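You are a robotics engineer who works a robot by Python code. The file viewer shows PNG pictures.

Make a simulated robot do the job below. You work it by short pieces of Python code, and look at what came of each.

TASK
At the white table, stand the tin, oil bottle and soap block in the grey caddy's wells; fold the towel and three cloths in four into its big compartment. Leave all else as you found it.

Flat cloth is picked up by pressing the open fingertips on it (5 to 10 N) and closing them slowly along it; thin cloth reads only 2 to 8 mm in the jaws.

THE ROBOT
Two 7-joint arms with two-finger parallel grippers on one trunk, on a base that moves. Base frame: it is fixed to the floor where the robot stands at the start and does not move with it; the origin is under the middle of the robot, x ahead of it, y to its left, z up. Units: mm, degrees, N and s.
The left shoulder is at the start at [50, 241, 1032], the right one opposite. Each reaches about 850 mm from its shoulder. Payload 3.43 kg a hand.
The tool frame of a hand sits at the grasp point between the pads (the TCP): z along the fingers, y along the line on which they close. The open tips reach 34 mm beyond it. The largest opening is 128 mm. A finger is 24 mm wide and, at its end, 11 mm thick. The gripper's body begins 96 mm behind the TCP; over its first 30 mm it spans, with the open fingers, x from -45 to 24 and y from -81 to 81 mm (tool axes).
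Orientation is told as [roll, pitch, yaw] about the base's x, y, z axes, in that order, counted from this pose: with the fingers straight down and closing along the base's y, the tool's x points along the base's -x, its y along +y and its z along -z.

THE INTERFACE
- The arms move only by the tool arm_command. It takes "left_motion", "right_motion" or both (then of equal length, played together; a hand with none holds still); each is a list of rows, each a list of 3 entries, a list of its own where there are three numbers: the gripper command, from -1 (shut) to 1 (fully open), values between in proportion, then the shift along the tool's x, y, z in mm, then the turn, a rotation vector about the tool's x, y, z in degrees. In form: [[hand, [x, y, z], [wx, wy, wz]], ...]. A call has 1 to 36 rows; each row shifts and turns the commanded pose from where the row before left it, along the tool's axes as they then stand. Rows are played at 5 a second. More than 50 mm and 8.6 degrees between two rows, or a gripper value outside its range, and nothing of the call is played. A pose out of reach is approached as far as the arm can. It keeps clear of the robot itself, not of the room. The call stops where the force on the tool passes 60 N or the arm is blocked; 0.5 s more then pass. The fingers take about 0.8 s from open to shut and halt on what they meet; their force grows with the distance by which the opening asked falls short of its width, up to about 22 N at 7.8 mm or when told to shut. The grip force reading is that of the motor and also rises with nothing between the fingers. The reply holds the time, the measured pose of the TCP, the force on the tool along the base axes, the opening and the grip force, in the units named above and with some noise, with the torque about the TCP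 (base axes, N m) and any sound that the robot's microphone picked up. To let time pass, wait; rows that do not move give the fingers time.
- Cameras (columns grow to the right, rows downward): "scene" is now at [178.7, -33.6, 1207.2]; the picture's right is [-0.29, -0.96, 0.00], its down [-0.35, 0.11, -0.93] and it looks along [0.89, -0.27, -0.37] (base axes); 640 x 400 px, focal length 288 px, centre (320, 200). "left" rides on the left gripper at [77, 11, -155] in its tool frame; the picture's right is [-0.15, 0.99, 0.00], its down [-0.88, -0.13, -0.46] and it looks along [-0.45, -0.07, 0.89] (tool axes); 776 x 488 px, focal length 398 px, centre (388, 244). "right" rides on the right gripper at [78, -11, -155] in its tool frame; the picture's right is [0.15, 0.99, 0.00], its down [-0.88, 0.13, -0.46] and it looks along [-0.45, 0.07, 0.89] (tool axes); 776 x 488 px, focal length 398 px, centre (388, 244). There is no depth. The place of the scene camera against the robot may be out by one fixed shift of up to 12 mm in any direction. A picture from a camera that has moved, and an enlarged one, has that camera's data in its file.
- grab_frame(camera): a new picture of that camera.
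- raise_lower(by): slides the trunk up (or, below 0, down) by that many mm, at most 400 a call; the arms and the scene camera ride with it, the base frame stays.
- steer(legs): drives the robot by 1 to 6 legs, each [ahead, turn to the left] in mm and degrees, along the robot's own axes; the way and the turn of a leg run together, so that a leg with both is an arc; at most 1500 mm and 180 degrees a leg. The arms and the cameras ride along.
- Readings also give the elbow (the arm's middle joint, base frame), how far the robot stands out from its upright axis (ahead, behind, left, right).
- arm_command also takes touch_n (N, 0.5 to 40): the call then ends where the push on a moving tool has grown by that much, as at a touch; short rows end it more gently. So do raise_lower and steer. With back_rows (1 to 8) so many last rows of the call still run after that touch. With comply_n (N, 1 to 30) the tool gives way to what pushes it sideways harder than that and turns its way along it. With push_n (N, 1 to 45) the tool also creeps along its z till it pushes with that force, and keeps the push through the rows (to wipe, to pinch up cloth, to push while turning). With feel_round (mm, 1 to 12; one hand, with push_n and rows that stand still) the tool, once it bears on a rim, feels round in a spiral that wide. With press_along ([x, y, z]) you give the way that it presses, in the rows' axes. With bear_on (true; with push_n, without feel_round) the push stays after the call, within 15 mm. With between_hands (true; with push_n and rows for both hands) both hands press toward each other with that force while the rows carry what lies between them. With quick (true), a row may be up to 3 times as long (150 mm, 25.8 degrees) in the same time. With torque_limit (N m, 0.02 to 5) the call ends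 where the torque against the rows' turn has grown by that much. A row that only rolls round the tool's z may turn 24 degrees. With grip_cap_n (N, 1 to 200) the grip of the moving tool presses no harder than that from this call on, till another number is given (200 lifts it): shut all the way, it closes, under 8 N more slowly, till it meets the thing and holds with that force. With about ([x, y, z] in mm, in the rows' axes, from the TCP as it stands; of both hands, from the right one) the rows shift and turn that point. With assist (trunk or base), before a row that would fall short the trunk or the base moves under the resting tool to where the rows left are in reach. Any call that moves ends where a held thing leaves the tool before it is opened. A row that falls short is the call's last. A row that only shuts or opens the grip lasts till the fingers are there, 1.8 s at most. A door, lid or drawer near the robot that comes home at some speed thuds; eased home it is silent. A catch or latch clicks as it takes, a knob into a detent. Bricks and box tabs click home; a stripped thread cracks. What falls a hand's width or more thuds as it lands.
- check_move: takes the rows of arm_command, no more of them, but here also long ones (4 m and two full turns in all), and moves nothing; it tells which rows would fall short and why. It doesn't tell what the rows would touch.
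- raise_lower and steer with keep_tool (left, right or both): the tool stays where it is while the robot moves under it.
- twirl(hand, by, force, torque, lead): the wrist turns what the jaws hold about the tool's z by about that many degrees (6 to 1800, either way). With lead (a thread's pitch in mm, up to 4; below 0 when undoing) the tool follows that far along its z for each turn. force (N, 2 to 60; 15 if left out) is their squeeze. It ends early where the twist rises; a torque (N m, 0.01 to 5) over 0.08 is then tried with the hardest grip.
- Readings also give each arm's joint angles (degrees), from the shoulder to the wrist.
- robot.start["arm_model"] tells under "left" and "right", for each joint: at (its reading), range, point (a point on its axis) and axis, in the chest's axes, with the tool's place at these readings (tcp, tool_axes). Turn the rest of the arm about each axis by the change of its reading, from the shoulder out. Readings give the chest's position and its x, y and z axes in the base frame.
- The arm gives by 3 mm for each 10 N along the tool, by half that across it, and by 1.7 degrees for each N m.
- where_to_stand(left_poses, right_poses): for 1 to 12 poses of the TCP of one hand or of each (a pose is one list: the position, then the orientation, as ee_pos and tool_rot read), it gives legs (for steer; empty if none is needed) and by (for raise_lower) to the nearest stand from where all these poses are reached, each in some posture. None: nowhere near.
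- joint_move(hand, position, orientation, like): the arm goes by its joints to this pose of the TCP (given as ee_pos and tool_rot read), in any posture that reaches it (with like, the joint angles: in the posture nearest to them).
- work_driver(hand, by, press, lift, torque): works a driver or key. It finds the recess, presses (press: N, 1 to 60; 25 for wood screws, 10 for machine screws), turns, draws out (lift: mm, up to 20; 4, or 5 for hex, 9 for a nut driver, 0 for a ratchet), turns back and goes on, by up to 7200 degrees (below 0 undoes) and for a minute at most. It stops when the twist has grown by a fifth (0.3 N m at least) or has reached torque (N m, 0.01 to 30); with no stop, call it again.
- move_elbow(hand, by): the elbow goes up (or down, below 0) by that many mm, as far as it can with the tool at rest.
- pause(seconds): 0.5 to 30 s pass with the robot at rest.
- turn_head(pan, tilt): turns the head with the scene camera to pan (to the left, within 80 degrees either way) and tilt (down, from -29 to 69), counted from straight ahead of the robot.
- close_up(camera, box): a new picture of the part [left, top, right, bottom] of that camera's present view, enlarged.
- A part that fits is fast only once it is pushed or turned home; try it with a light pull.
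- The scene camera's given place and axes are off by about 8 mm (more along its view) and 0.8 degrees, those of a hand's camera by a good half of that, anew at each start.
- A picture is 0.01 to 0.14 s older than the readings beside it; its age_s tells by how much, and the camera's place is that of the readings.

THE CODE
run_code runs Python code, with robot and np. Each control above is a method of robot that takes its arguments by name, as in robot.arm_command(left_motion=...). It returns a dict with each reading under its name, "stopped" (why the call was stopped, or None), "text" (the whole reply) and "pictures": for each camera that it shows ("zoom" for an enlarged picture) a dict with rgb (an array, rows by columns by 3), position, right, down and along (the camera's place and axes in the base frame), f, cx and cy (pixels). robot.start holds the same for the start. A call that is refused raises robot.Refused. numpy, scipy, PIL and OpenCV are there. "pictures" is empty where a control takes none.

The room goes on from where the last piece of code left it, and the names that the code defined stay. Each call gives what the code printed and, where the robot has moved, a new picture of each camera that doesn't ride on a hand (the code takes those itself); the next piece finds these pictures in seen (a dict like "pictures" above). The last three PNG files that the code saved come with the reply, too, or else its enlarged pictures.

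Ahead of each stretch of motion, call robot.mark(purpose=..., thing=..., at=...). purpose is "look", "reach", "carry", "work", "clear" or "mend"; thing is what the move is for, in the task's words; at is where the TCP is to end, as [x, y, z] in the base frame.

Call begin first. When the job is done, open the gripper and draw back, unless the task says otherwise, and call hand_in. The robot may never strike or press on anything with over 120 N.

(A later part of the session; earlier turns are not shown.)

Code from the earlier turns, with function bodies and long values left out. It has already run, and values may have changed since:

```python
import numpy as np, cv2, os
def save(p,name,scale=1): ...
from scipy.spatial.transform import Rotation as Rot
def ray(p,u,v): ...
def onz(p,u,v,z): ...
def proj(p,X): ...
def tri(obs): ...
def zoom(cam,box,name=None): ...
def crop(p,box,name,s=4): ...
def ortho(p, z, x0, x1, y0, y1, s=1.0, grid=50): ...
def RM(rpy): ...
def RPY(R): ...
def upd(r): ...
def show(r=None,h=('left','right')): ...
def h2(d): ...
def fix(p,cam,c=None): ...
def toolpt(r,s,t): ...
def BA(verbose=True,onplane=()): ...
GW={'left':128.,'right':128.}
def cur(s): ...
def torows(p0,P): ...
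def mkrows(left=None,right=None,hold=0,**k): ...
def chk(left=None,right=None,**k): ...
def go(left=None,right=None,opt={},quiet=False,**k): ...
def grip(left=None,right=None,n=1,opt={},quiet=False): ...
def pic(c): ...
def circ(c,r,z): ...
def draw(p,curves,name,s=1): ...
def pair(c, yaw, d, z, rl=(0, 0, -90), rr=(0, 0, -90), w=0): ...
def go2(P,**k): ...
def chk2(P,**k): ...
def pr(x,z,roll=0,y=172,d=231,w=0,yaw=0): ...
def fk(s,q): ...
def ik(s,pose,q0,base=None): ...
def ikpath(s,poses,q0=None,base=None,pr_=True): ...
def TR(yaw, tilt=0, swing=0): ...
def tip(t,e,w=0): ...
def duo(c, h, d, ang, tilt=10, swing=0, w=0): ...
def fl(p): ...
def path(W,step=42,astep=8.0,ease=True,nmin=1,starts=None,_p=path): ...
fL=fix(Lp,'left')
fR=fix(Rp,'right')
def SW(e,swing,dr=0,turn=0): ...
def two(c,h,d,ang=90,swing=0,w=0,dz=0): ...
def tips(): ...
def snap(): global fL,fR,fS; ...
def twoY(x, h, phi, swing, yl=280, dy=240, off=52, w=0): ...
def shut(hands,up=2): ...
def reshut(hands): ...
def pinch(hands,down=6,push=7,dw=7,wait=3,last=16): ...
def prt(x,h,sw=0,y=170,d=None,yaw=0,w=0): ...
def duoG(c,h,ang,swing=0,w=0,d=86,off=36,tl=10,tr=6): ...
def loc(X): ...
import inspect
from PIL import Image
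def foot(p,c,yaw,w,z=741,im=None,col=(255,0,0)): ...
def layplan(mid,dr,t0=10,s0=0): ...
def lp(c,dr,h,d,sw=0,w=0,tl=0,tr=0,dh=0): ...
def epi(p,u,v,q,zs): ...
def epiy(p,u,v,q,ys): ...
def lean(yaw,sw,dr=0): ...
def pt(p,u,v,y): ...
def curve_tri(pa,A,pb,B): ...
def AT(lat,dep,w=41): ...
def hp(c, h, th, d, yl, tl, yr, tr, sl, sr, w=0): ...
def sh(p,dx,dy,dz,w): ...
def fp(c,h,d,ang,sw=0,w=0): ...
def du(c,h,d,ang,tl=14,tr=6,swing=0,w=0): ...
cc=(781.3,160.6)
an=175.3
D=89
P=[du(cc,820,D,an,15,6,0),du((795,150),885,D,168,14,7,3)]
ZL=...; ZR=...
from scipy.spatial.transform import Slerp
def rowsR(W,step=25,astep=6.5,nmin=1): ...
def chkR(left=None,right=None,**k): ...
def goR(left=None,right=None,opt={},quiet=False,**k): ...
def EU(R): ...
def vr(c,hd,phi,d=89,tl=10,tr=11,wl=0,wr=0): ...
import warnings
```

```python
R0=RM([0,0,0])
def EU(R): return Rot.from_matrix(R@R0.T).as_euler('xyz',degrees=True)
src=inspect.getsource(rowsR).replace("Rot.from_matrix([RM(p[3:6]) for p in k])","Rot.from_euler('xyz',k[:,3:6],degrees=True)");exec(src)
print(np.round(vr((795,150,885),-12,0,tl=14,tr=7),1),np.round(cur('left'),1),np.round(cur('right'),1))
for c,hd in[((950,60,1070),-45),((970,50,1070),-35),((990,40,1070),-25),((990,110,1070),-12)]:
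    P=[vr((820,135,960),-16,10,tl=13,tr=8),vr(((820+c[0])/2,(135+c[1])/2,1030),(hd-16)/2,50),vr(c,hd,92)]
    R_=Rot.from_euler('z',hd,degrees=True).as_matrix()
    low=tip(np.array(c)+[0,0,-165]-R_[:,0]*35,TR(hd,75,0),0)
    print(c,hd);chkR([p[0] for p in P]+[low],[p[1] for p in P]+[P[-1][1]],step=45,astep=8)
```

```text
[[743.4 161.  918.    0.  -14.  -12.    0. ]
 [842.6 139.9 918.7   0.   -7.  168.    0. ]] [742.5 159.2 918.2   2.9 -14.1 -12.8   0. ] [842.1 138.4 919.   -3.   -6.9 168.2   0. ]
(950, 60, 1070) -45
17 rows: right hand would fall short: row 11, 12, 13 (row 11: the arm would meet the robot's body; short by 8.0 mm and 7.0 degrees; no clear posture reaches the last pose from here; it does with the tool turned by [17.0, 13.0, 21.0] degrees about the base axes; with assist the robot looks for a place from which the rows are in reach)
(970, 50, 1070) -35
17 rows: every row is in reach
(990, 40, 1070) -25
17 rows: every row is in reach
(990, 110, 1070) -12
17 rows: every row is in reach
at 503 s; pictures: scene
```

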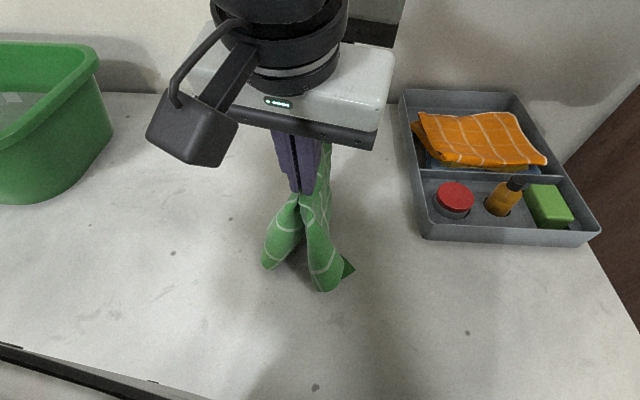

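```python
cV,hd=(970,55,1085),-35
P=[vr((815,138,965),-15,8,tl=13,tr=8),vr((890,100,1045),-25,50),vr(cV,hd,92)]
if chkR([p[0] for p in P],[p[1] for p in P],step=25,astep=6):
    robot.mark(purpose='mend',thing='green cloth',at=[float(v) for v in P[-1][1][:3]])
    goR([p[0] for p in P],[p[1] for p in P],step=25,astep=6)
    upd(robot.turn_head(pan=5,tilt=32))
    snap()
    Z=fix(zoom('scene',[220,60,500,300],'z.png'),'scene')
```

```text
19 rows: every row is in reach
stopped: None
left [943.6, 73.1, 1032.8] [-179.9, -78.1, 144.9] F [-1.9, -0.6, -2.1] w 2.7 g 4.9 q [110.7, 34.8, -122.7, 123.1, -21.5, -69.7, 123.9] elb [759.0, 476.0, 1115.0]
right [942.2, 75.4, 1133.4] [0.7, 80.9, 145.8] F [-1.9, -1.8, 3.0] w 11.3 g 21.7 q [127.9, -13.5, -104.3, 75.7, -126.4, 100.8, 102.1] elb [625.0, -61.0, 1210.0]
t 507.7 chest [377.4, 147.3, 1031.5]
at 510 s; pictures: scene, l.png, r.png, z.png
```

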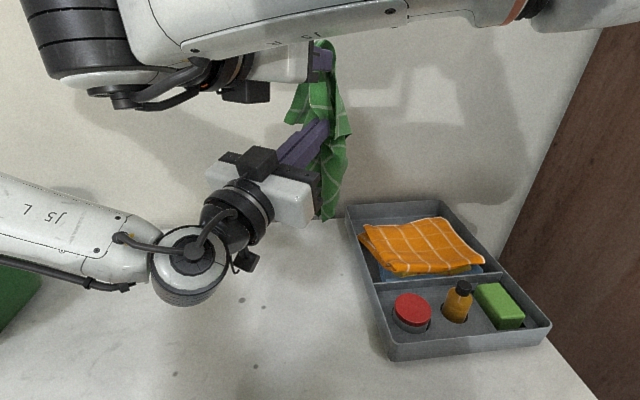

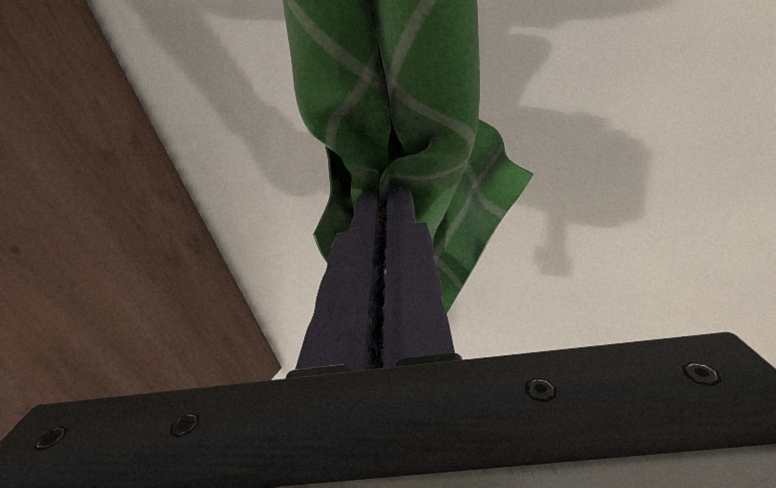

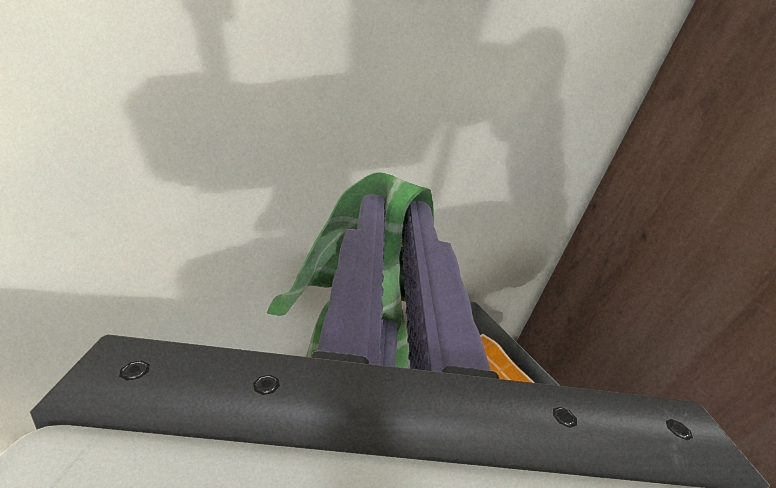

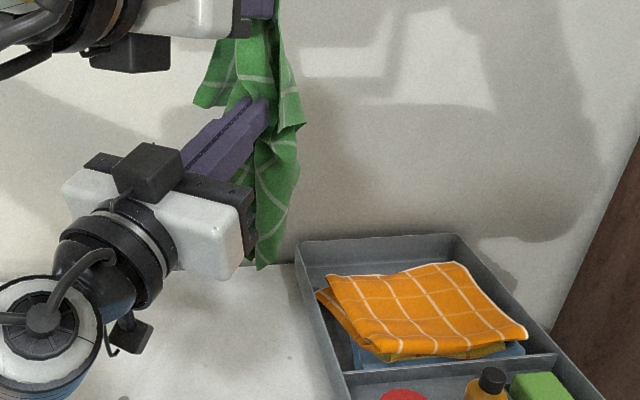

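```python
a=np.array([np.cos(np.radians(hd)),np.sin(np.radians(hd)),0]);t=tips()['left']
e0=cur('left')[3:6]
PL=[tip(t-a*6,e0,30),tip(t-a*45+[0,0,-15],TR(hd,95,0),44),tip([905,170,960],TR(-55,82,0),50)]
if chkR(PL,step=20):
    robot.mark(purpose='mend',thing='green cloth',at=[float(v) for v in PL[-1][:3]])
    goR(PL[:1],nmin=3,quiet=True)
    goR(PL[1:],step=22)
    upd(robot.pause(seconds=1.0))
    snap()
    Z=fix(zoom('scene',[220,50,460,270],'z.png'),'scene')
```

```text
10 rows: every row is in reach
stopped: None
left [885.8, 197.8, 964.9] [2.8, -82.2, -57.8] F [-0.1, -1.7, -1.4] w 48.4 g 0.1 q [117.4, 79.0, -127.3, 133.9, -18.5, -11.4, 106.4] elb [614.0, 650.0, 1055.0]
t 513.0 chest [377.3, 147.2, 1031.6]
at 514 s; pictures: scene, l.png, r.png, z.png
```

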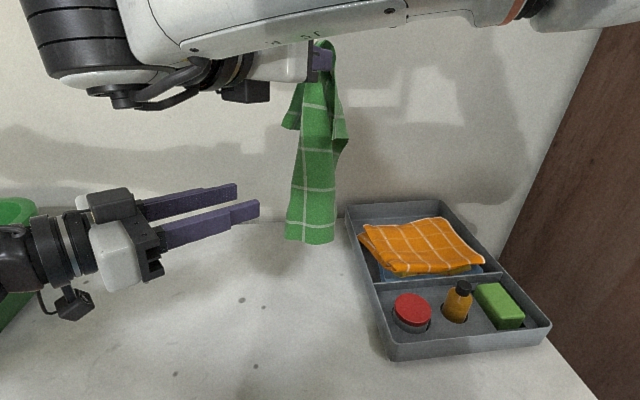

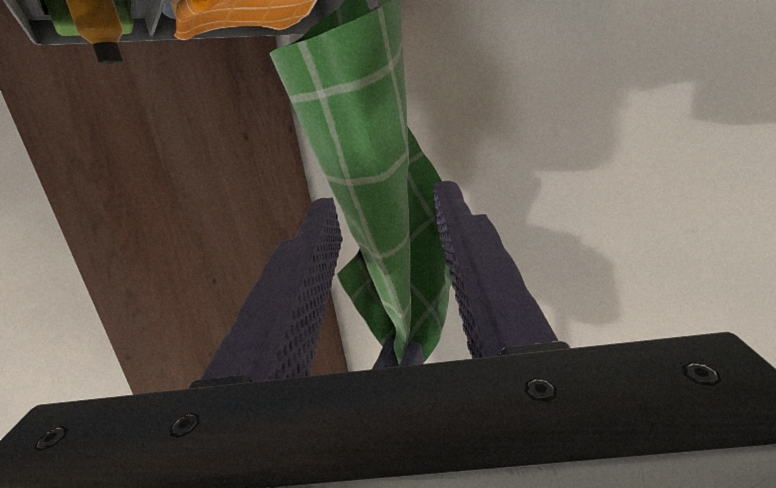

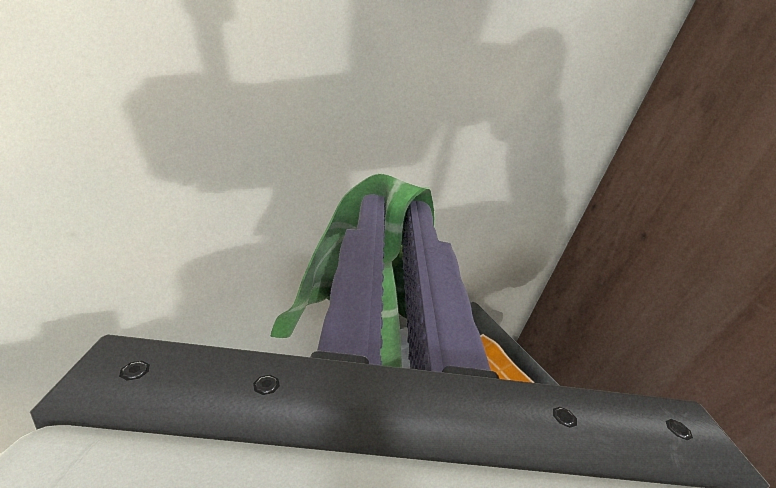

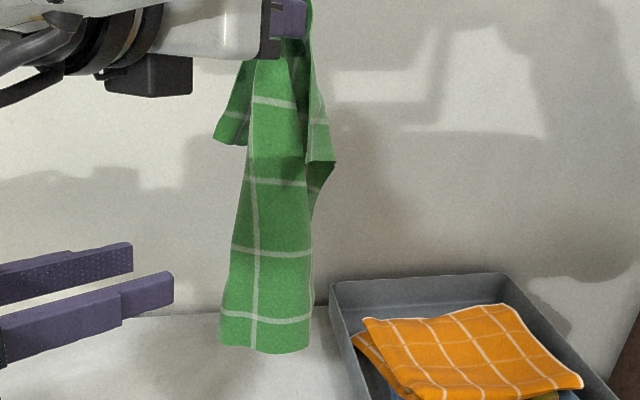

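```python
Z=fix(zoom('scene',[270,170,360,260],'z.png'),'scene')
ZL=fix(zoom('left',[240,0,440,130],'zl.png'),'left')
print(Z['rgb'].shape)
```

```text
(400, 640, 3)
at 514 s; pictures: z.png, zl.png
```

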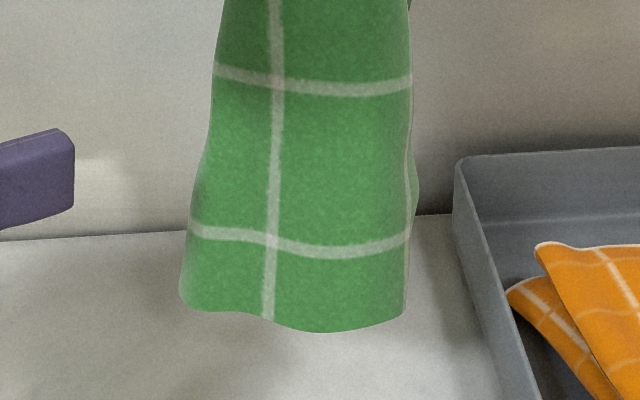

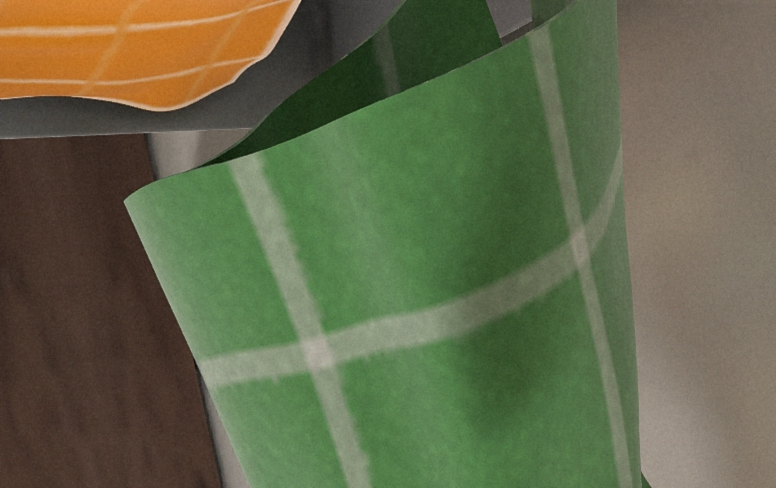

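```python
print('M2',tri([(Z,267,319),(ZL,246,157)]),'x1',tri([(Z,273,242),(ZL,317,353)]),'x2',tri([(Z,277,80),(fL,345,181)]))
B=[(124,201),(150,186),(200,169),(246,157),(330,122),(420,84),(480,58),(538,28),(575,3)]
curve_tri(Z,[(185,303),(195,309),(215,311),(240,312),(267,319),(290,327),(310,331),(330,332)],ZL,B)
# cross line (28 mm up)
B2=[(198,373),(250,366),(317,353),(400,331),(470,308),(530,280),(578,248),(605,205),(620,160)]
curve_tri(Z,[(191,226),(205,231),(235,234),(273,242),(300,249),(325,252)],ZL,B2)
print(tips())
for p,u,v in[(Z,405,310),(Z,408,235),(Z,179,290),(ZL,124,201),(ZL,617,20)]:
    d=p['along']+p['right']*(u-p['cx'])/p['f']+p['down']*(v-p['cy'])/p['f'];print(p['position'].round(),np.degrees(np.arctan2(d[1],d[0])).round(2),(d[2]/np.hypot(d[0],d[1])).round(3))
```

```text
M2 (array([911.93,  92.23, 868.53]), [0.5, 0.5]) x1 (array([919.08,  88.71, 898.16]), [0.6, 0.6]) x2 (array([927.82,  84.24, 957.61]), [1.4, 1.4])
(185, 303) [926.6 121.6 866.5] [0.1, 0.1] [408.  89.]
(195, 309) [921.4 118.  867.7] [0.0, 0.0] [367. 106.]
(215, 311) [918.6 110.8 868.2] [0.0, 0.0] [330. 122.]
(240, 312) [916.9 101.7 868.1] [0.0, 0.0] [295. 136.]
(267, 319) [910.3  92.2 869.2] [0.0, 0.0] [235. 160.]
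(290, 327) [904.7  84.4 869.4] [0.0, 0.0] [184. 174.]
(310, 331) [901.2  77.5 869.7] [0.0, 0.0] [150. 186.]
(330, 332) [898.8  70.6 870.5] [0.0, 0.0] [124. 201.]
(191, 226) [933.6 117.3 896.6] [0.0, 0.0] [470. 308.]
(205, 231) [928.7 112.4 897.5] [0.1, 0.1] [429. 321.]
(235, 234) [924.6 101.7 898.2] [0.0, 0.0] [377. 337.]
(273, 242) [917.4  88.7 898.7] [0.0, 0.0] [305. 355.]
(300, 249) [911.9  79.6 898.8] [0.1, 0.1] [255. 365.]
(325, 252) [909.8  70.9 898.3] [0.0, 0.0] [225. 369.]
{'left': array([905.53, 170.61, 960.49]), 'right': array([ 969.69,   55.85, 1128.46])}
[ 552.  116. 1176.] -11.72 -0.843
[ 552.  116. 1176.] -11.72 -0.748
[ 552.  116. 1176.] 1.2 -0.809
[805. 336. 912.] -70.52 -0.149
[805. 336. 912.] -53.07 -0.203
at 514 s; pictures: none, as the robot has not moved
```

```python
hL=-16;aL=np.array([np.cos(np.radians(hL)),np.sin(np.radians(hL)),0]);bL=np.array([-aL[1],aL[0],0])
eM=TR(hL,79,0);M2p=np.array([917,90,893.])
def MT(dep,lat=0,w=108): return tip(M2p+RM(eM)[:,2]*dep+bL*lat,eM,w)
PL=[tip([872,140,925],TR(-36,80,0),80),MT(-40),MT(0),MT(26)]
if chkR(PL,step=20):
    robot.mark(purpose='mend',thing='green cloth',at=[float(v) for v in PL[-1][:3]])
    goR(PL[:3],step=20)
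    snap()
    ZL=fix(zoom('left',[200,40,580,300],'zl.png'),'left')
```

```text
11 rows: left hand would fall short: row 3, 4, 5, 6, 7 (row 3: joint 4 at its end (1 is at the shoulder); short by 13.0 mm and 4.0 degrees; another posture of the arm reaches the last pose; with assist the robot looks for a place from which the rows are in reach)
at 514 s; pictures: scene
```

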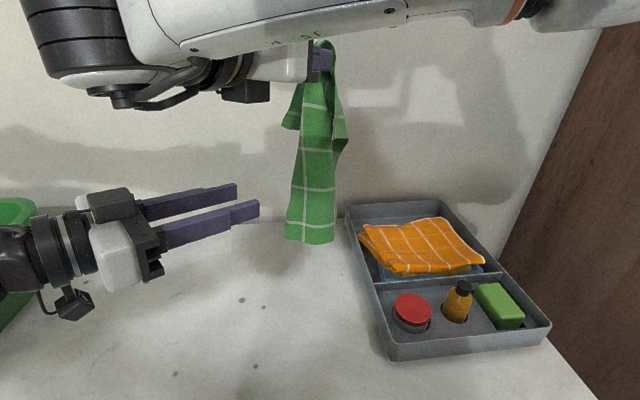

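```python
M2p=np.array([967,90,893.])
r0=np.array(cur('right'));r0[6]=0
PL=[tip([912,145,928],TR(-38,80,0),80),MT(-35)]
PR=[list(r0+[30,0,0,0,0,0,0]),list(r0+[50,0,0,0,0,0,0])]
if chkR(PL+[MT(26)],PR+PR[-1:],step=20):
    robot.mark(purpose='mend',thing='green cloth',at=[float(v) for v in PL[-1][:3]])
    goR(PL,PR,step=14,astep=4.5)
    upd(robot.pause(seconds=1.0))
    snap()
    ZL=fix(zoom('left',[200,60,580,320],'zl.png'),'left')
```

```text
11 rows: every row is in reach
stopped: None
left [901.3, 109.0, 905.8] [0.2, -78.7, -16.0] F [0.9, -0.3, -3.0] w 108.0 g 0.0 q [95.9, 27.7, -113.4, 130.0, 4.4, -95.2, 110.7] elb [782.0, 435.0, 1054.0]
right [992.2, 75.2, 1133.5] [0.8, 80.8, 145.8] F [-2.0, -2.3, 2.2] w 11.3 g 21.0 q [112.6, -16.0, -91.4, 61.5, -148.6, 100.8, 87.9] elb [660.0, -56.0, 1144.0]
t 517.5 chest [377.3, 147.4, 1032.1]
at 521 s; pictures: scene, l.png, r.png, zl.png
```

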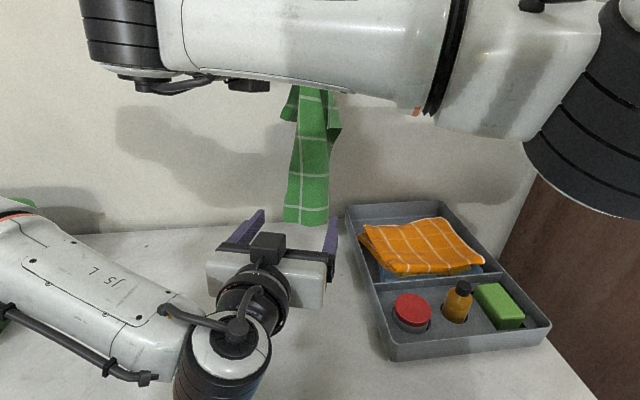

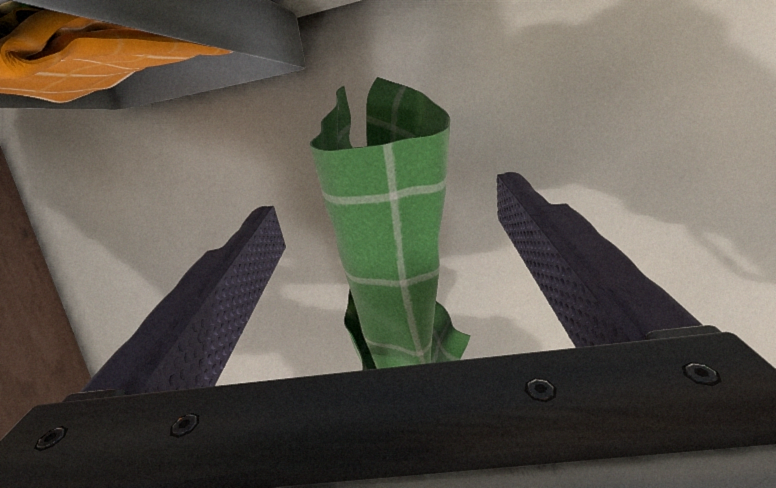

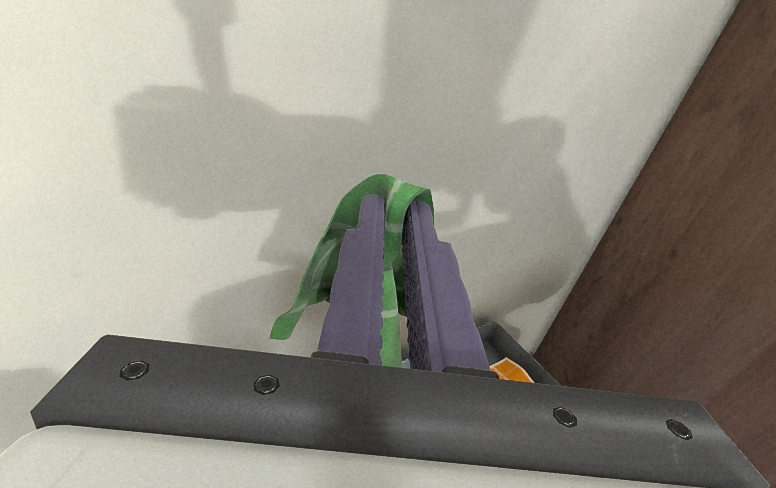

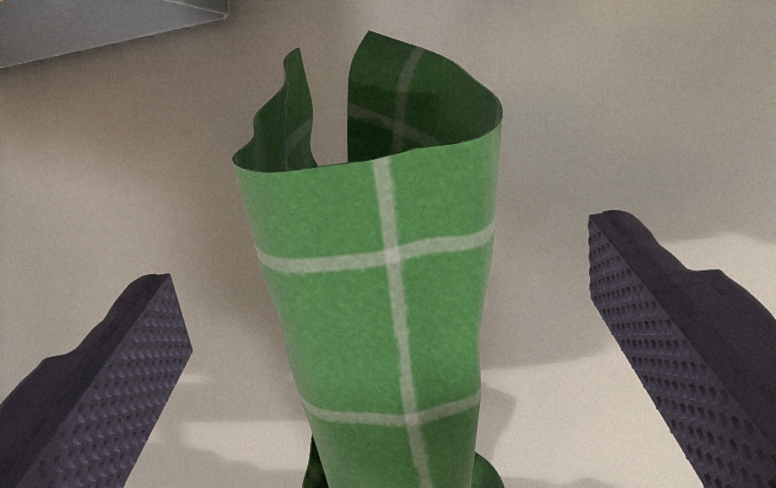

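```python
Z=fix(zoom('scene',[270,150,360,240],'z.png'),'scene')
goR([MT(0,-2,108),MT(25,-2,100)],step=15,quiet=True)
goR([MT(25,-2,56)],nmin=7)
snap()
ZL=fix(zoom('left',[230,60,530,300],'zl.png'),'left')
```

```text
stopped: None
left [958.3, 91.0, 894.5] [-1.8, -79.4, -13.9] F [0.1, -1.3, -0.4] w 55.4 g 0.2 q [93.8, 26.6, -113.6, 117.5, 2.0, -84.6, 110.7] elb [783.0, 430.0, 1048.0]
t 524.9 chest [377.3, 147.3, 1036.8]
at 525 s; pictures: scene, l.png, r.png, zl.png
```

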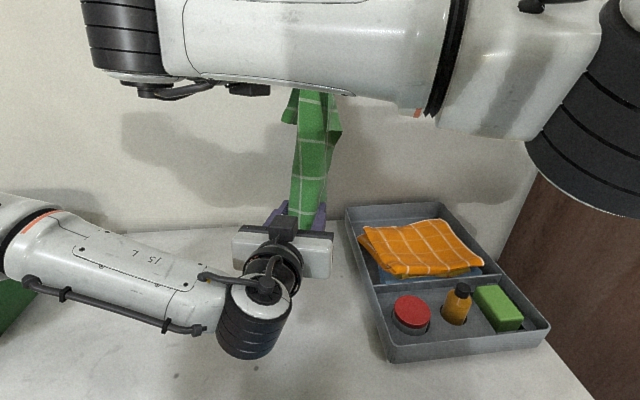

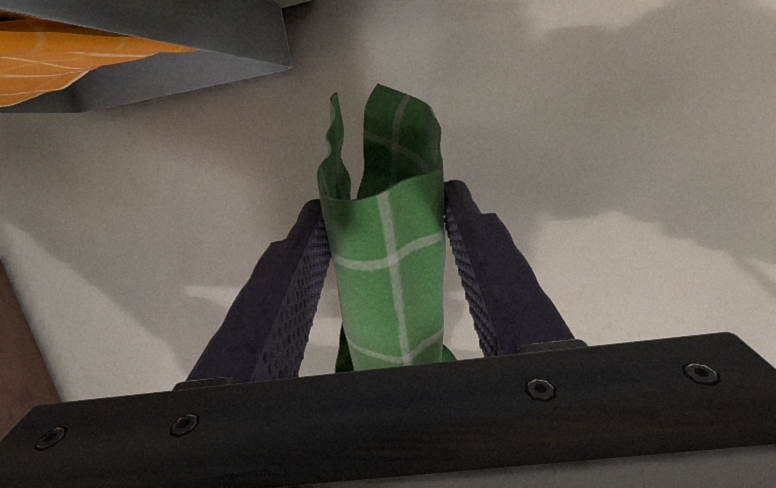

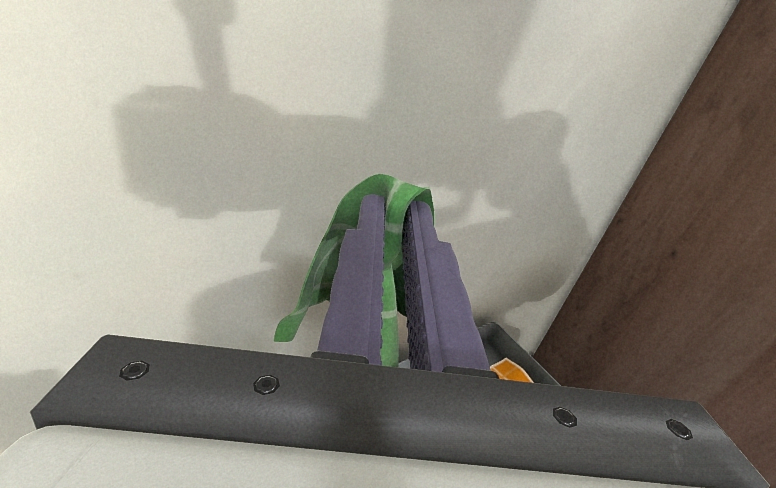

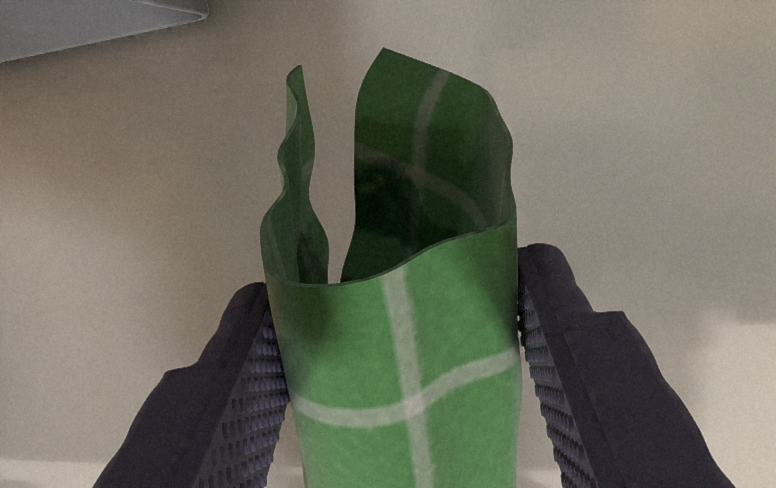

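```python
eM=TR(-22,79,0)
goR([MT(27,0,28)],nmin=6)
snap()
ZL=fix(zoom('left',[260,70,500,300],'zl.png'),'left')
```

```text
stopped: None
left [959.9, 92.1, 894.8] [0.7, -78.9, -23.0] F [-0.6, -0.8, -1.0] w 26.1 g 0.2 q [95.1, 31.8, -115.1, 119.3, -1.2, -75.1, 109.5] elb [777.0, 457.0, 1053.0]
t 526.6 chest [377.3, 147.3, 1036.8]
at 528 s; pictures: scene, l.png, r.png, zl.png
```

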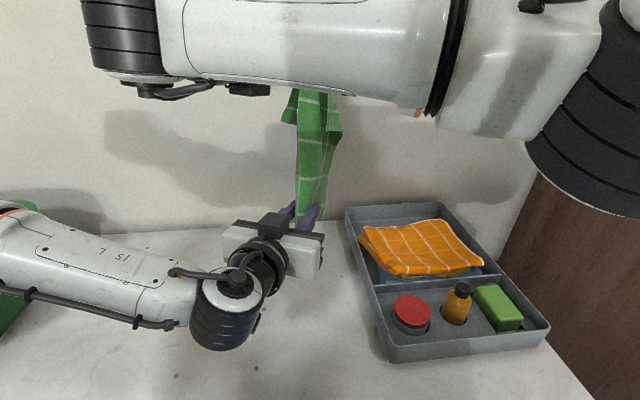

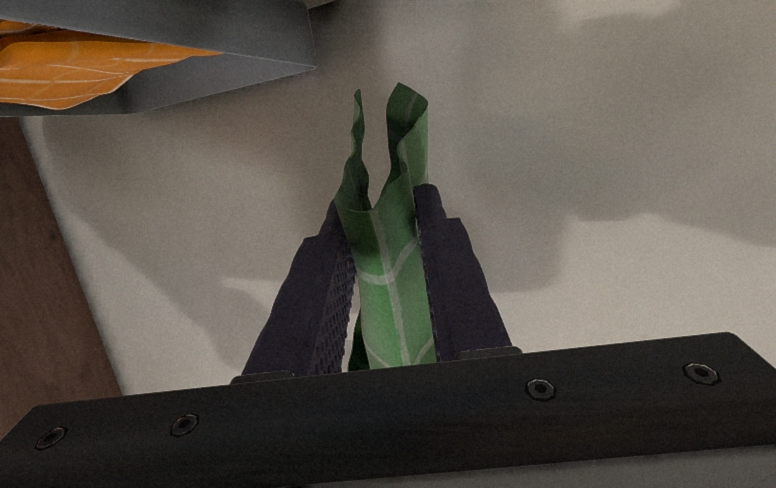

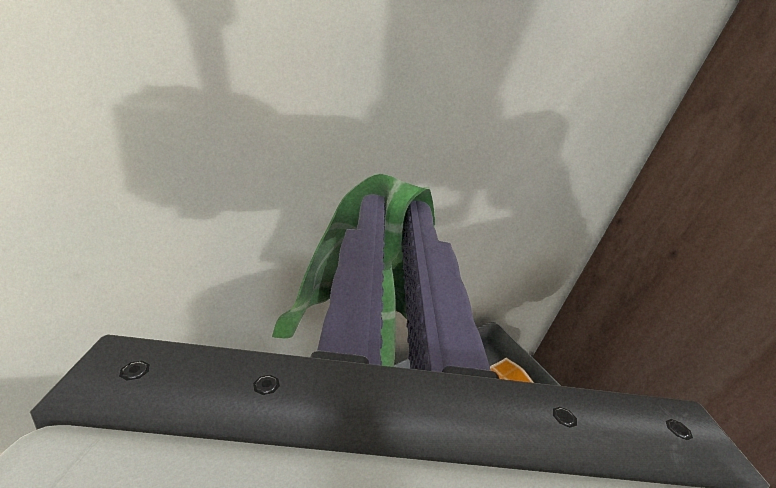

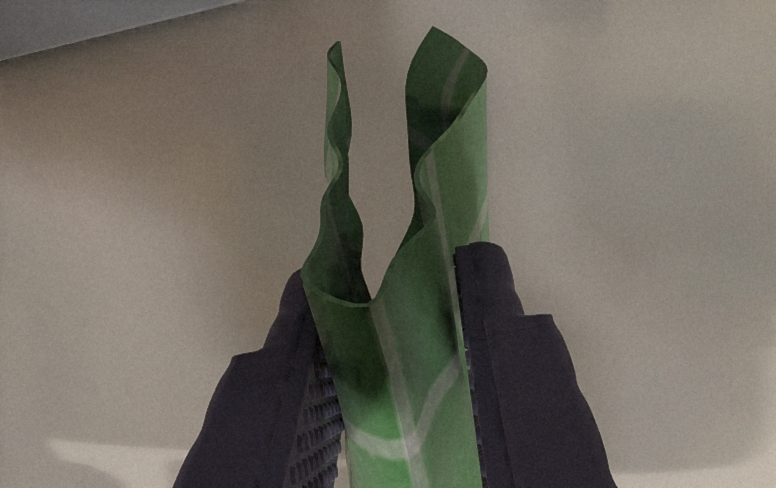

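```python
eM=TR(-28,79,0)
goR([MT(26,1,12)],nmin=4,quiet=True)
grip(left=0,n=3,opt=dict(grip_cap_n=200))
snap()
ZL=fix(zoom('left',[260,70,500,300],'zl.png'),'left')
```

```text
stopped: None
left [960.4, 94.4, 894.0] [0.7, -79.0, -28.6] F [-1.5, -0.4, -1.3] w 3.1 g 6.7 q [96.7, 35.9, -117.3, 120.2, -4.9, -66.6, 110.3] elb [769.0, 479.0, 1058.0]
t 535.2 chest [377.3, 147.3, 1036.8]
at 535 s; pictures: scene, l.png, r.png, zl.png
```

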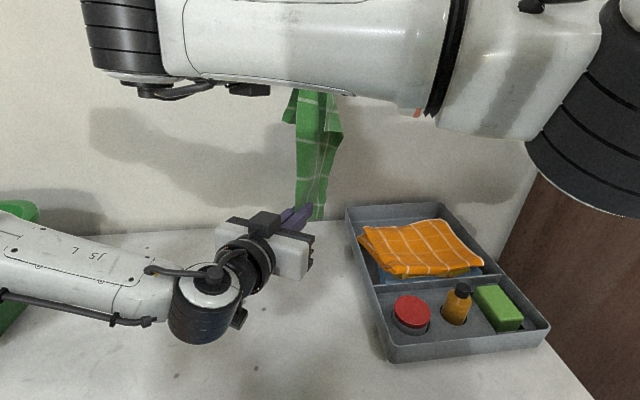

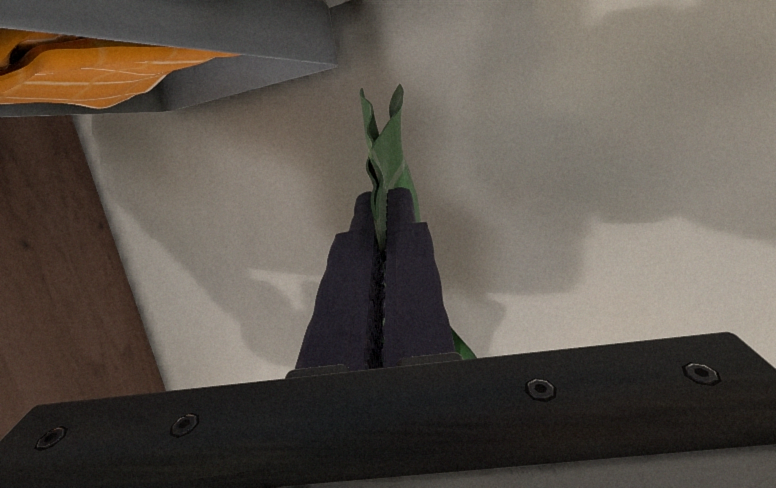

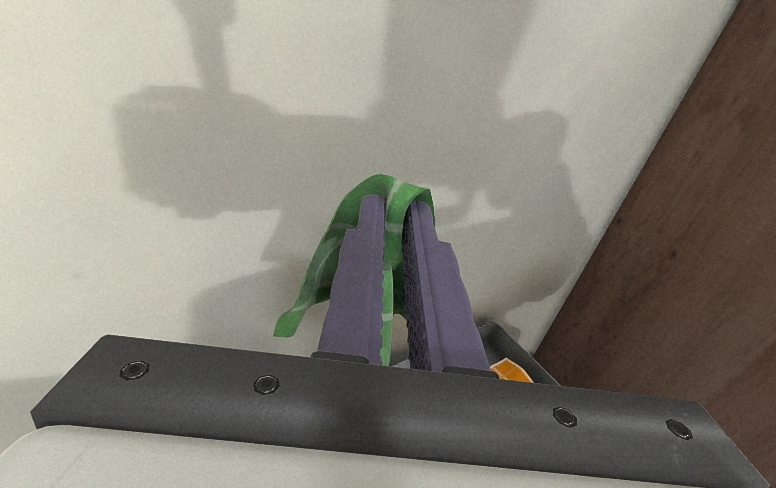

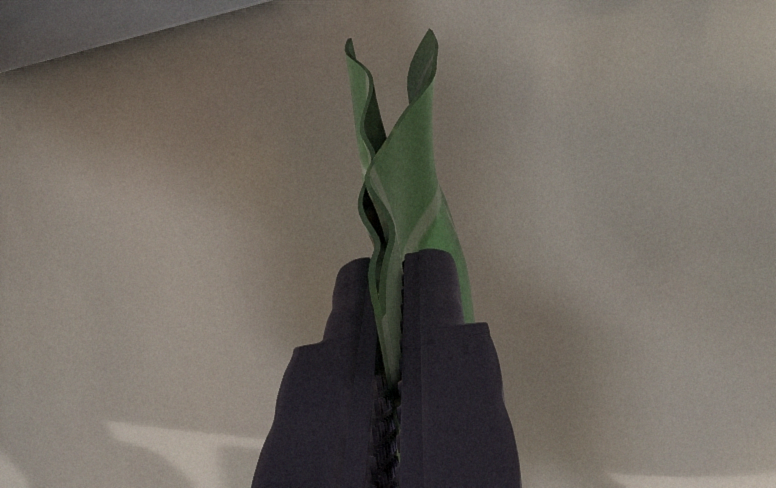

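```python
def vr2(c,hd,phi,d=240,dl=28,sw=0,tl=0,tr=0,wl=0,wr=0):
    R=Rot.from_euler('z',hd,degrees=True).as_matrix()@Rot.from_euler('y',-phi,degrees=True).as_matrix();c=np.array(c,float)
    RL=R@RM(TR(0,tl,sw));RR_=R@RM(TR(-180,tr,-sw))
    return tip(c-R[:,0]*d/2+RL[:,2]*dl,EU(RL),wl),tip(c+R[:,0]*d/2,EU(RR_),wr)
print(np.round(vr2((993,73,1010),-32,75,243,tl=4,tr=-6),0),np.round(cur('left')),np.round(cur('right')))
P=[vr2((978,88,1008),-40,65,241,tl=3,tr=-4),vr2((945,115,992),-57,43,240,tl=2,tr=-2),vr2((895,148,940),-80,15,240),vr2((860,168,905),-94,0,240,sw=6)]
if chkR([p[0] for p in P],[p[1] for p in P],step=24,astep=5.5):
    robot.mark(purpose='mend',thing='green cloth',at=[float(v) for v in P[-1][0][:3]])
    goR([p[0] for p in P],[p[1] for p in P],step=24,astep=5.5)
    upd(robot.turn_head(pan=15,tilt=52))
    snap()
    Z=fix(zoom('scene',[170,60,460,250],'z.png'),'scene')
```

```text
[[ 961.   93.  894.    0.  -79.  -32.    0.]
 [ 991.   74. 1133.    0.   81.  148.    0.]] [960.  94. 894.   1. -79. -29.   0.] [ 992.   75. 1134.    1.   81.  146.    0.]
21 rows: right hand would fall short: row 2, 3, 4, 5, 6, 7, 8, 9 (row 2: the arm would meet the robot's body; short by 1.0 mm and 4.0 degrees; another posture of the arm reaches the last pose; with assist the robot looks for a place from which the rows are in reach)
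at 535 s; pictures: scene
```

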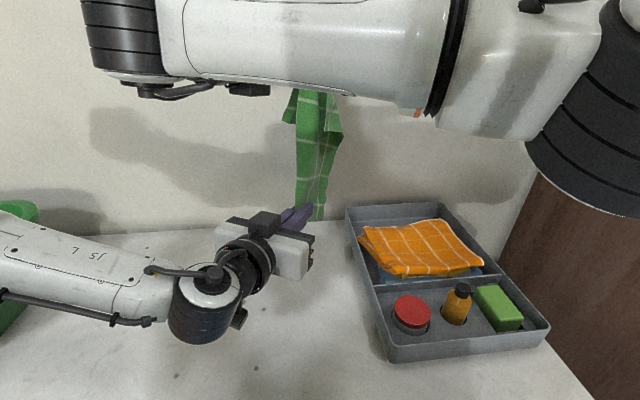

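```python
P=[vr2((972,88,988),-31,55,241,tl=3,tr=-4),vr2((932,112,948),-40,27,240,tl=2,tr=-2),vr2((892,146,918),-68,7,240),vr2((860,168,905),-94,0,240,sw=6)]
if chkR([p[0] for p in P],[p[1] for p in P],step=24,astep=5.5):
    robot.mark(purpose='mend',thing='green cloth',at=[float(v) for v in P[-1][0][:3]])
    goR([p[0] for p in P],[p[1] for p in P],step=24,astep=5.5)
    upd(robot.turn_head(pan=15,tilt=52))
    snap()
    Z=fix(zoom('scene',[170,60,460,250],'z.png'),'scene')
```

```text
23 rows: right hand would fall short: row 7, 8, 9, 10, 11 (row 7: the arm would meet the robot's body; short by 11.0 mm and 5.0 degrees; another posture of the arm reaches the last pose; with assist the robot looks for a place from which the rows are in reach)
at 535 s; pictures: scene
```

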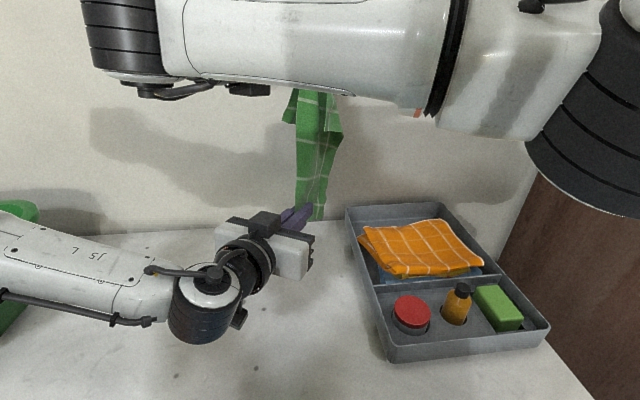

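```python
for c1,c2,h2,c3 in[((945,85,985),(880,100,942),-42,(865,140,915)),((935,80,985),(865,85,940),-42,(855,130,915)),((930,75,985),(855,80,938),-48,(850,130,912))]:
    P=[vr2(c1,-31,55,241,tl=3,tr=-4),vr2(c2,h2,27,240,tl=2,tr=-2),vr2(c3,-70,7,240),vr2((860,168,905),-94,0,240,sw=6)]
    ok=chkR([p[0] for p in P],[p[1] for p in P],step=24,astep=5.5)
    if ok: break
if ok:
    robot.mark(purpose='mend',thing='green cloth',at=[float(v) for v in P[-1][0][:3]])
    goR([p[0] for p in P],[p[1] for p in P],step=24,astep=5.5)
    upd(robot.turn_head(pan=15,tilt=52))
    snap()
    Z=fix(zoom('scene',[170,60,460,250],'z.png'),'scene')
```

```text
22 rows: every row is in reach
stopped: None
left [868.9, 288.2, 910.9] [5.9, 0.0, -94.1] F [0.4, -1.3, -0.8] w 3.1 g 5.4 q [125.9, 50.0, -115.1, 108.0, 107.1, -83.9, -28.7] elb [701.0, 554.0, 1155.0]
right [848.1, 49.0, 939.2] [-5.8, 0.1, 86.0] F [-0.8, -0.9, 2.5] w 11.3 g 21.4 q [104.1, 9.2, -83.8, 79.6, -82.9, 98.1, 152.9] elb [659.0, -193.0, 1114.0]
t 540.1 chest [377.3, 147.3, 1037.1]
at 542 s; pictures: scene, l.png, r.png, z.png
```

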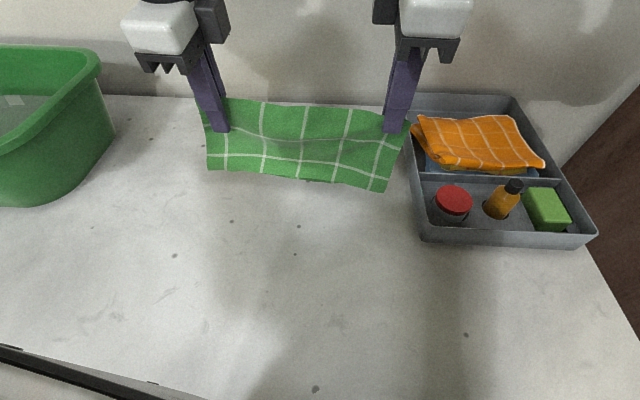

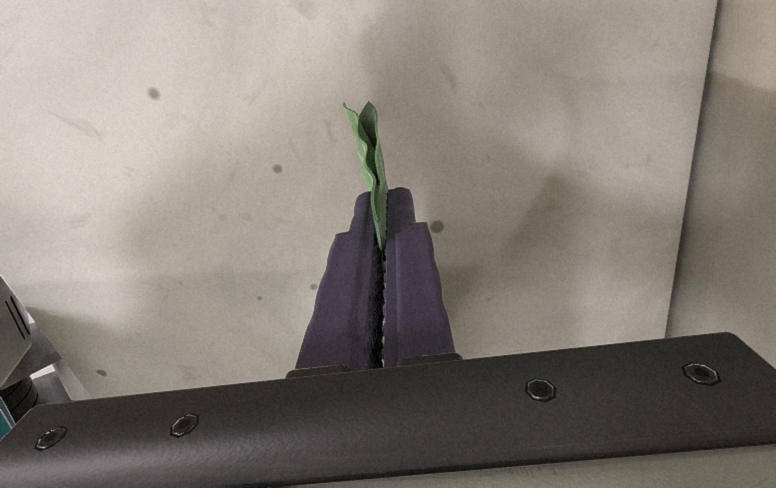

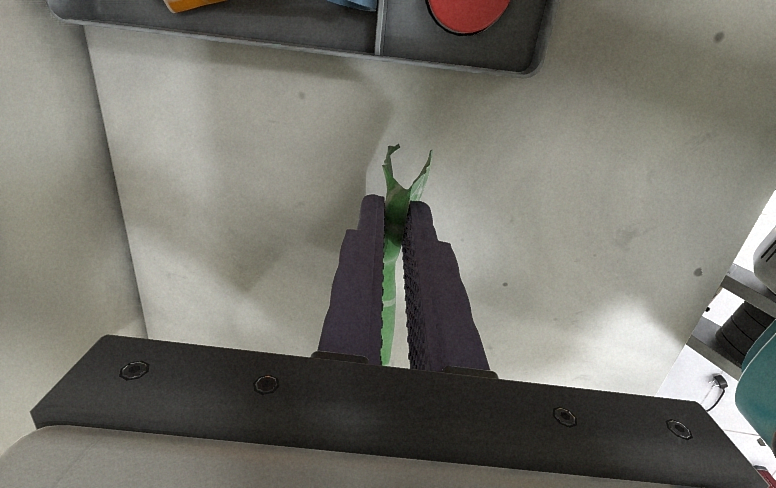

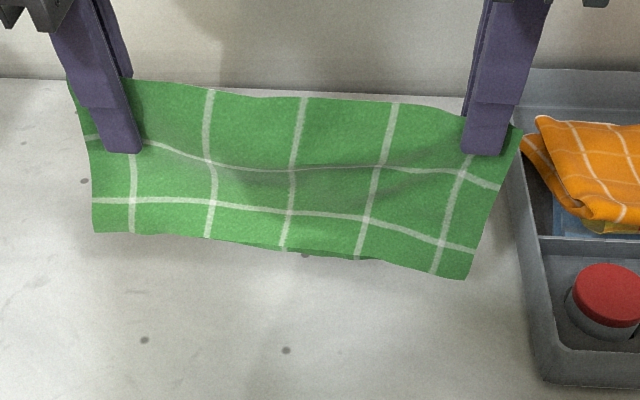

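```python
def LR(l,r,wl=0,wr=0): return tip([l[0],288,l[1]],TR(-94,0,l[2]),wl),tip([r[0],49,r[1]],TR(-274,0,-r[2]),wr)
LAY=[LR((790,862,2),(772,900,2)),LR((724,850,-2),(706,888,0)),LR((732,828,-8),(717,866,-4)),LR((760,802,-20),(756,841,-8)),LR((794,768,-32),(803,798,-10)),LR((820,751,-40),(842,749,-10))]
REL=[LR((830,756,-42),(846,751,-9),30,32),LR((868,800,-30),(848,795,-6),36,36)]
ok=chkR([p[0] for p in LAY+REL]+[du((800,165),800,190,125,7,3,0,46)[0],du((797,162),742,92,175,8,13,0,54)[0]],[p[1] for p in LAY+REL]+[du((800,165),800,190,125,7,3,0,46)[1],du((797,162),742,92,175,8,13,0,54)[1]],step=45,astep=8)
if ok:
    robot.mark(purpose='work',thing='green cloth',at=[float(v) for v in LAY[-1][0][:3]])
    goR([p[0] for p in LAY[:2]],[p[1] for p in LAY[:2]],step=20,quiet=True)
    goR([p[0] for p in LAY[2:]],[p[1] for p in LAY[2:]],step=17,astep=5)
    snap()
    Image.fromarray(ortho(fS,742,680,920,-20,340,2.5,50)).save('o.png')
```

```text
24 rows: every row is in reach
stopped: None
left [841.9, 286.2, 776.5] [-39.8, -0.4, -93.9] F [2.1, 0.6, -1.1] w 3.1 g 5.3 q [97.0, 31.9, -119.4, 67.7, 131.1, -100.3, -52.7] elb [776.0, 458.0, 1060.0]
right [847.7, 47.6, 782.4] [10.1, -0.1, 86.0] F [-0.6, 0.6, 2.0] w 11.3 g 20.9 q [93.2, 3.6, -99.8, 65.4, -74.9, 88.7, 142.0] elb [677.0, -166.0, 1051.0]
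t 547.3 chest [377.3, 147.3, 1036.8]
at 547 s; pictures: scene, l.png, r.png, o.png
```

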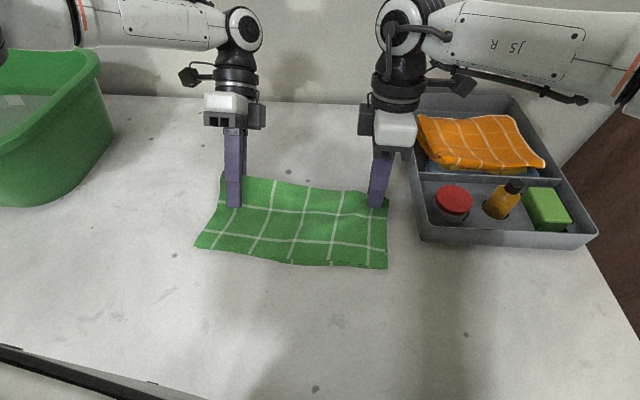

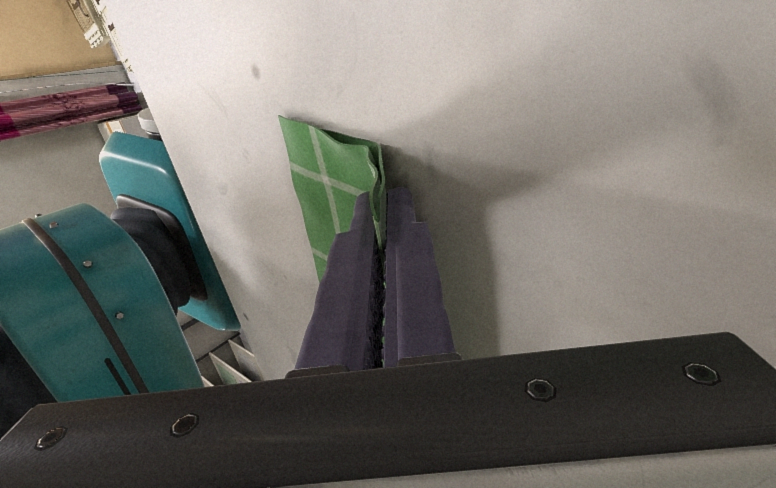

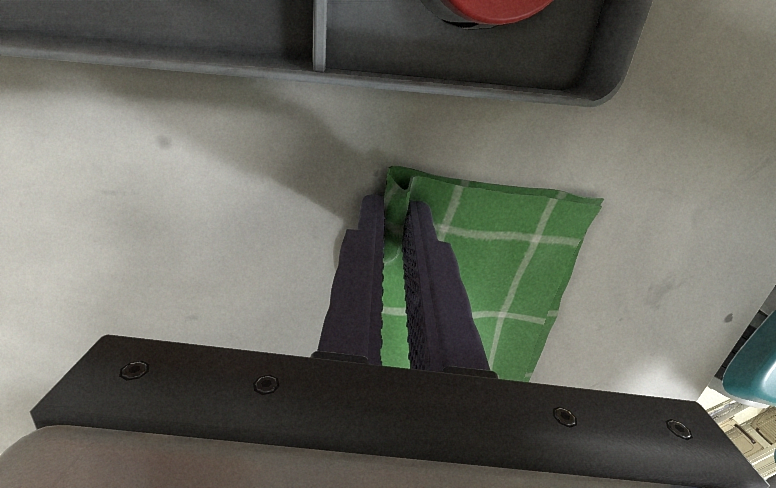

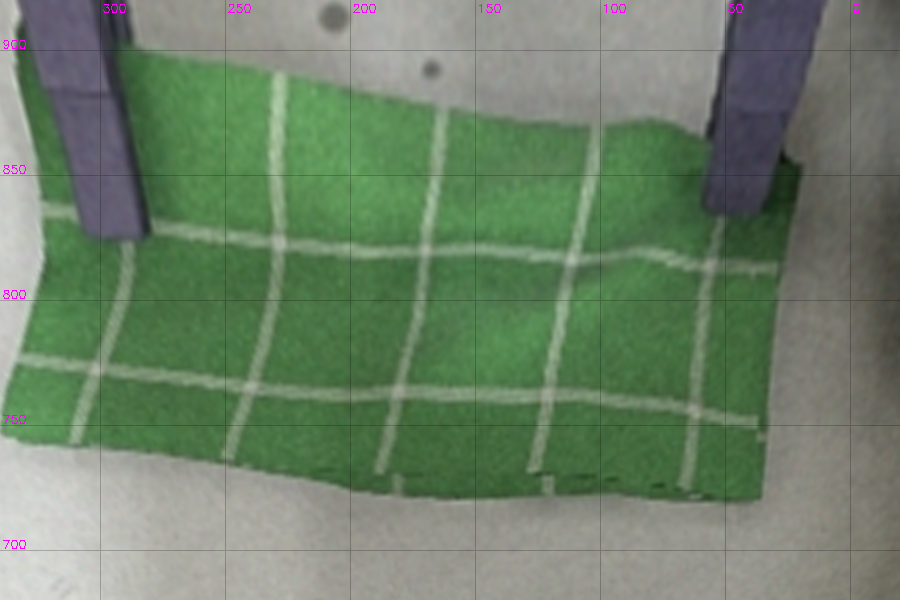

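```python
P=[REL[1],du((812,172),812,190,125,6,4,-8,50),du((801,175),792,104,171,9,10,0,66)]
if chkR([p[0] for p in REL[:1]+P]+[du((801,175),742,98,171,9,10,0,66)[0]],[p[1] for p in REL[:1]+P]+[du((801,175),742,98,171,9,10,0,66)[1]],step=35,astep=7.5):
    robot.mark(purpose='reach',thing='green cloth',at=[747,184,776])
    goR([REL[0][0]],[REL[0][1]],nmin=3,quiet=True)
    goR([p[0] for p in P],[p[1] for p in P],step=30,astep=7.5)
    snap()
    Image.fromarray(np.vstack([ortho(fR,743,810,910,30,310,3.5,20),ortho(fL,743,700,810,30,310,3.5,20)])).save('o.png')
```

```text
17 rows: right hand would fall short: row 15 (row 15: the arm would meet the robot's body; short by 6.0 mm and 4.0 degrees; no clear posture reaches the last pose from here; it does with the base 100.0 mm ahead and 0.0 to the left; it does with the tool turned by [15.0, -2.0, -3.0] degrees about the base axes; with assist the robot looks for a place from which the rows are in reach)
at 547 s; pictures: scene
```

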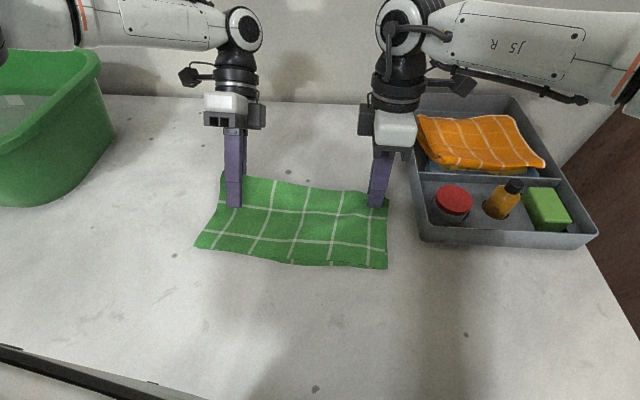

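```python
P=[REL[1],du((812,172),812,190,125,6,2,-6,50),du((800,175),792,102,171,12,6,0,66)]
E=du((800,175),742,98,171,12,6,0,66)
if chkR([p[0] for p in REL[:1]+P]+[E[0]],[p[1] for p in REL[:1]+P]+[E[1]],step=35,astep=7.5):
    robot.mark(purpose='reach',thing='green cloth',at=[747,184,776])
    goR([REL[0][0]],[REL[0][1]],nmin=3,quiet=True)
    goR([p[0] for p in P],[p[1] for p in P],step=30,astep=7.5)
    snap()
    Image.fromarray(np.vstack([ortho(fR,743,810,910,30,310,3.5,20),ortho(fL,743,700,810,30,310,3.5,20)])).save('o.png')
```

```text
18 rows: every row is in reach
stopped: None
left [743.4, 184.0, 823.0] [0.4, -12.3, -8.8] F [0.8, 0.2, -0.2] w 65.1 g 0.1 q [129.3, 27.0, -124.8, 132.5, 94.9, -59.6, 100.4] elb [727.0, 446.0, 1208.0]
right [853.7, 167.8, 825.4] [0.5, -6.2, 170.9] F [1.1, -0.8, 0.5] w 64.7 g 0.1 q [94.7, -15.9, -93.1, 49.3, -78.5, 93.0, 61.8] elb [681.0, -60.0, 1060.0]
t 551.9 chest [377.2, 147.3, 1037.2]
at 552 s; pictures: scene, l.png, r.png, o.png
```

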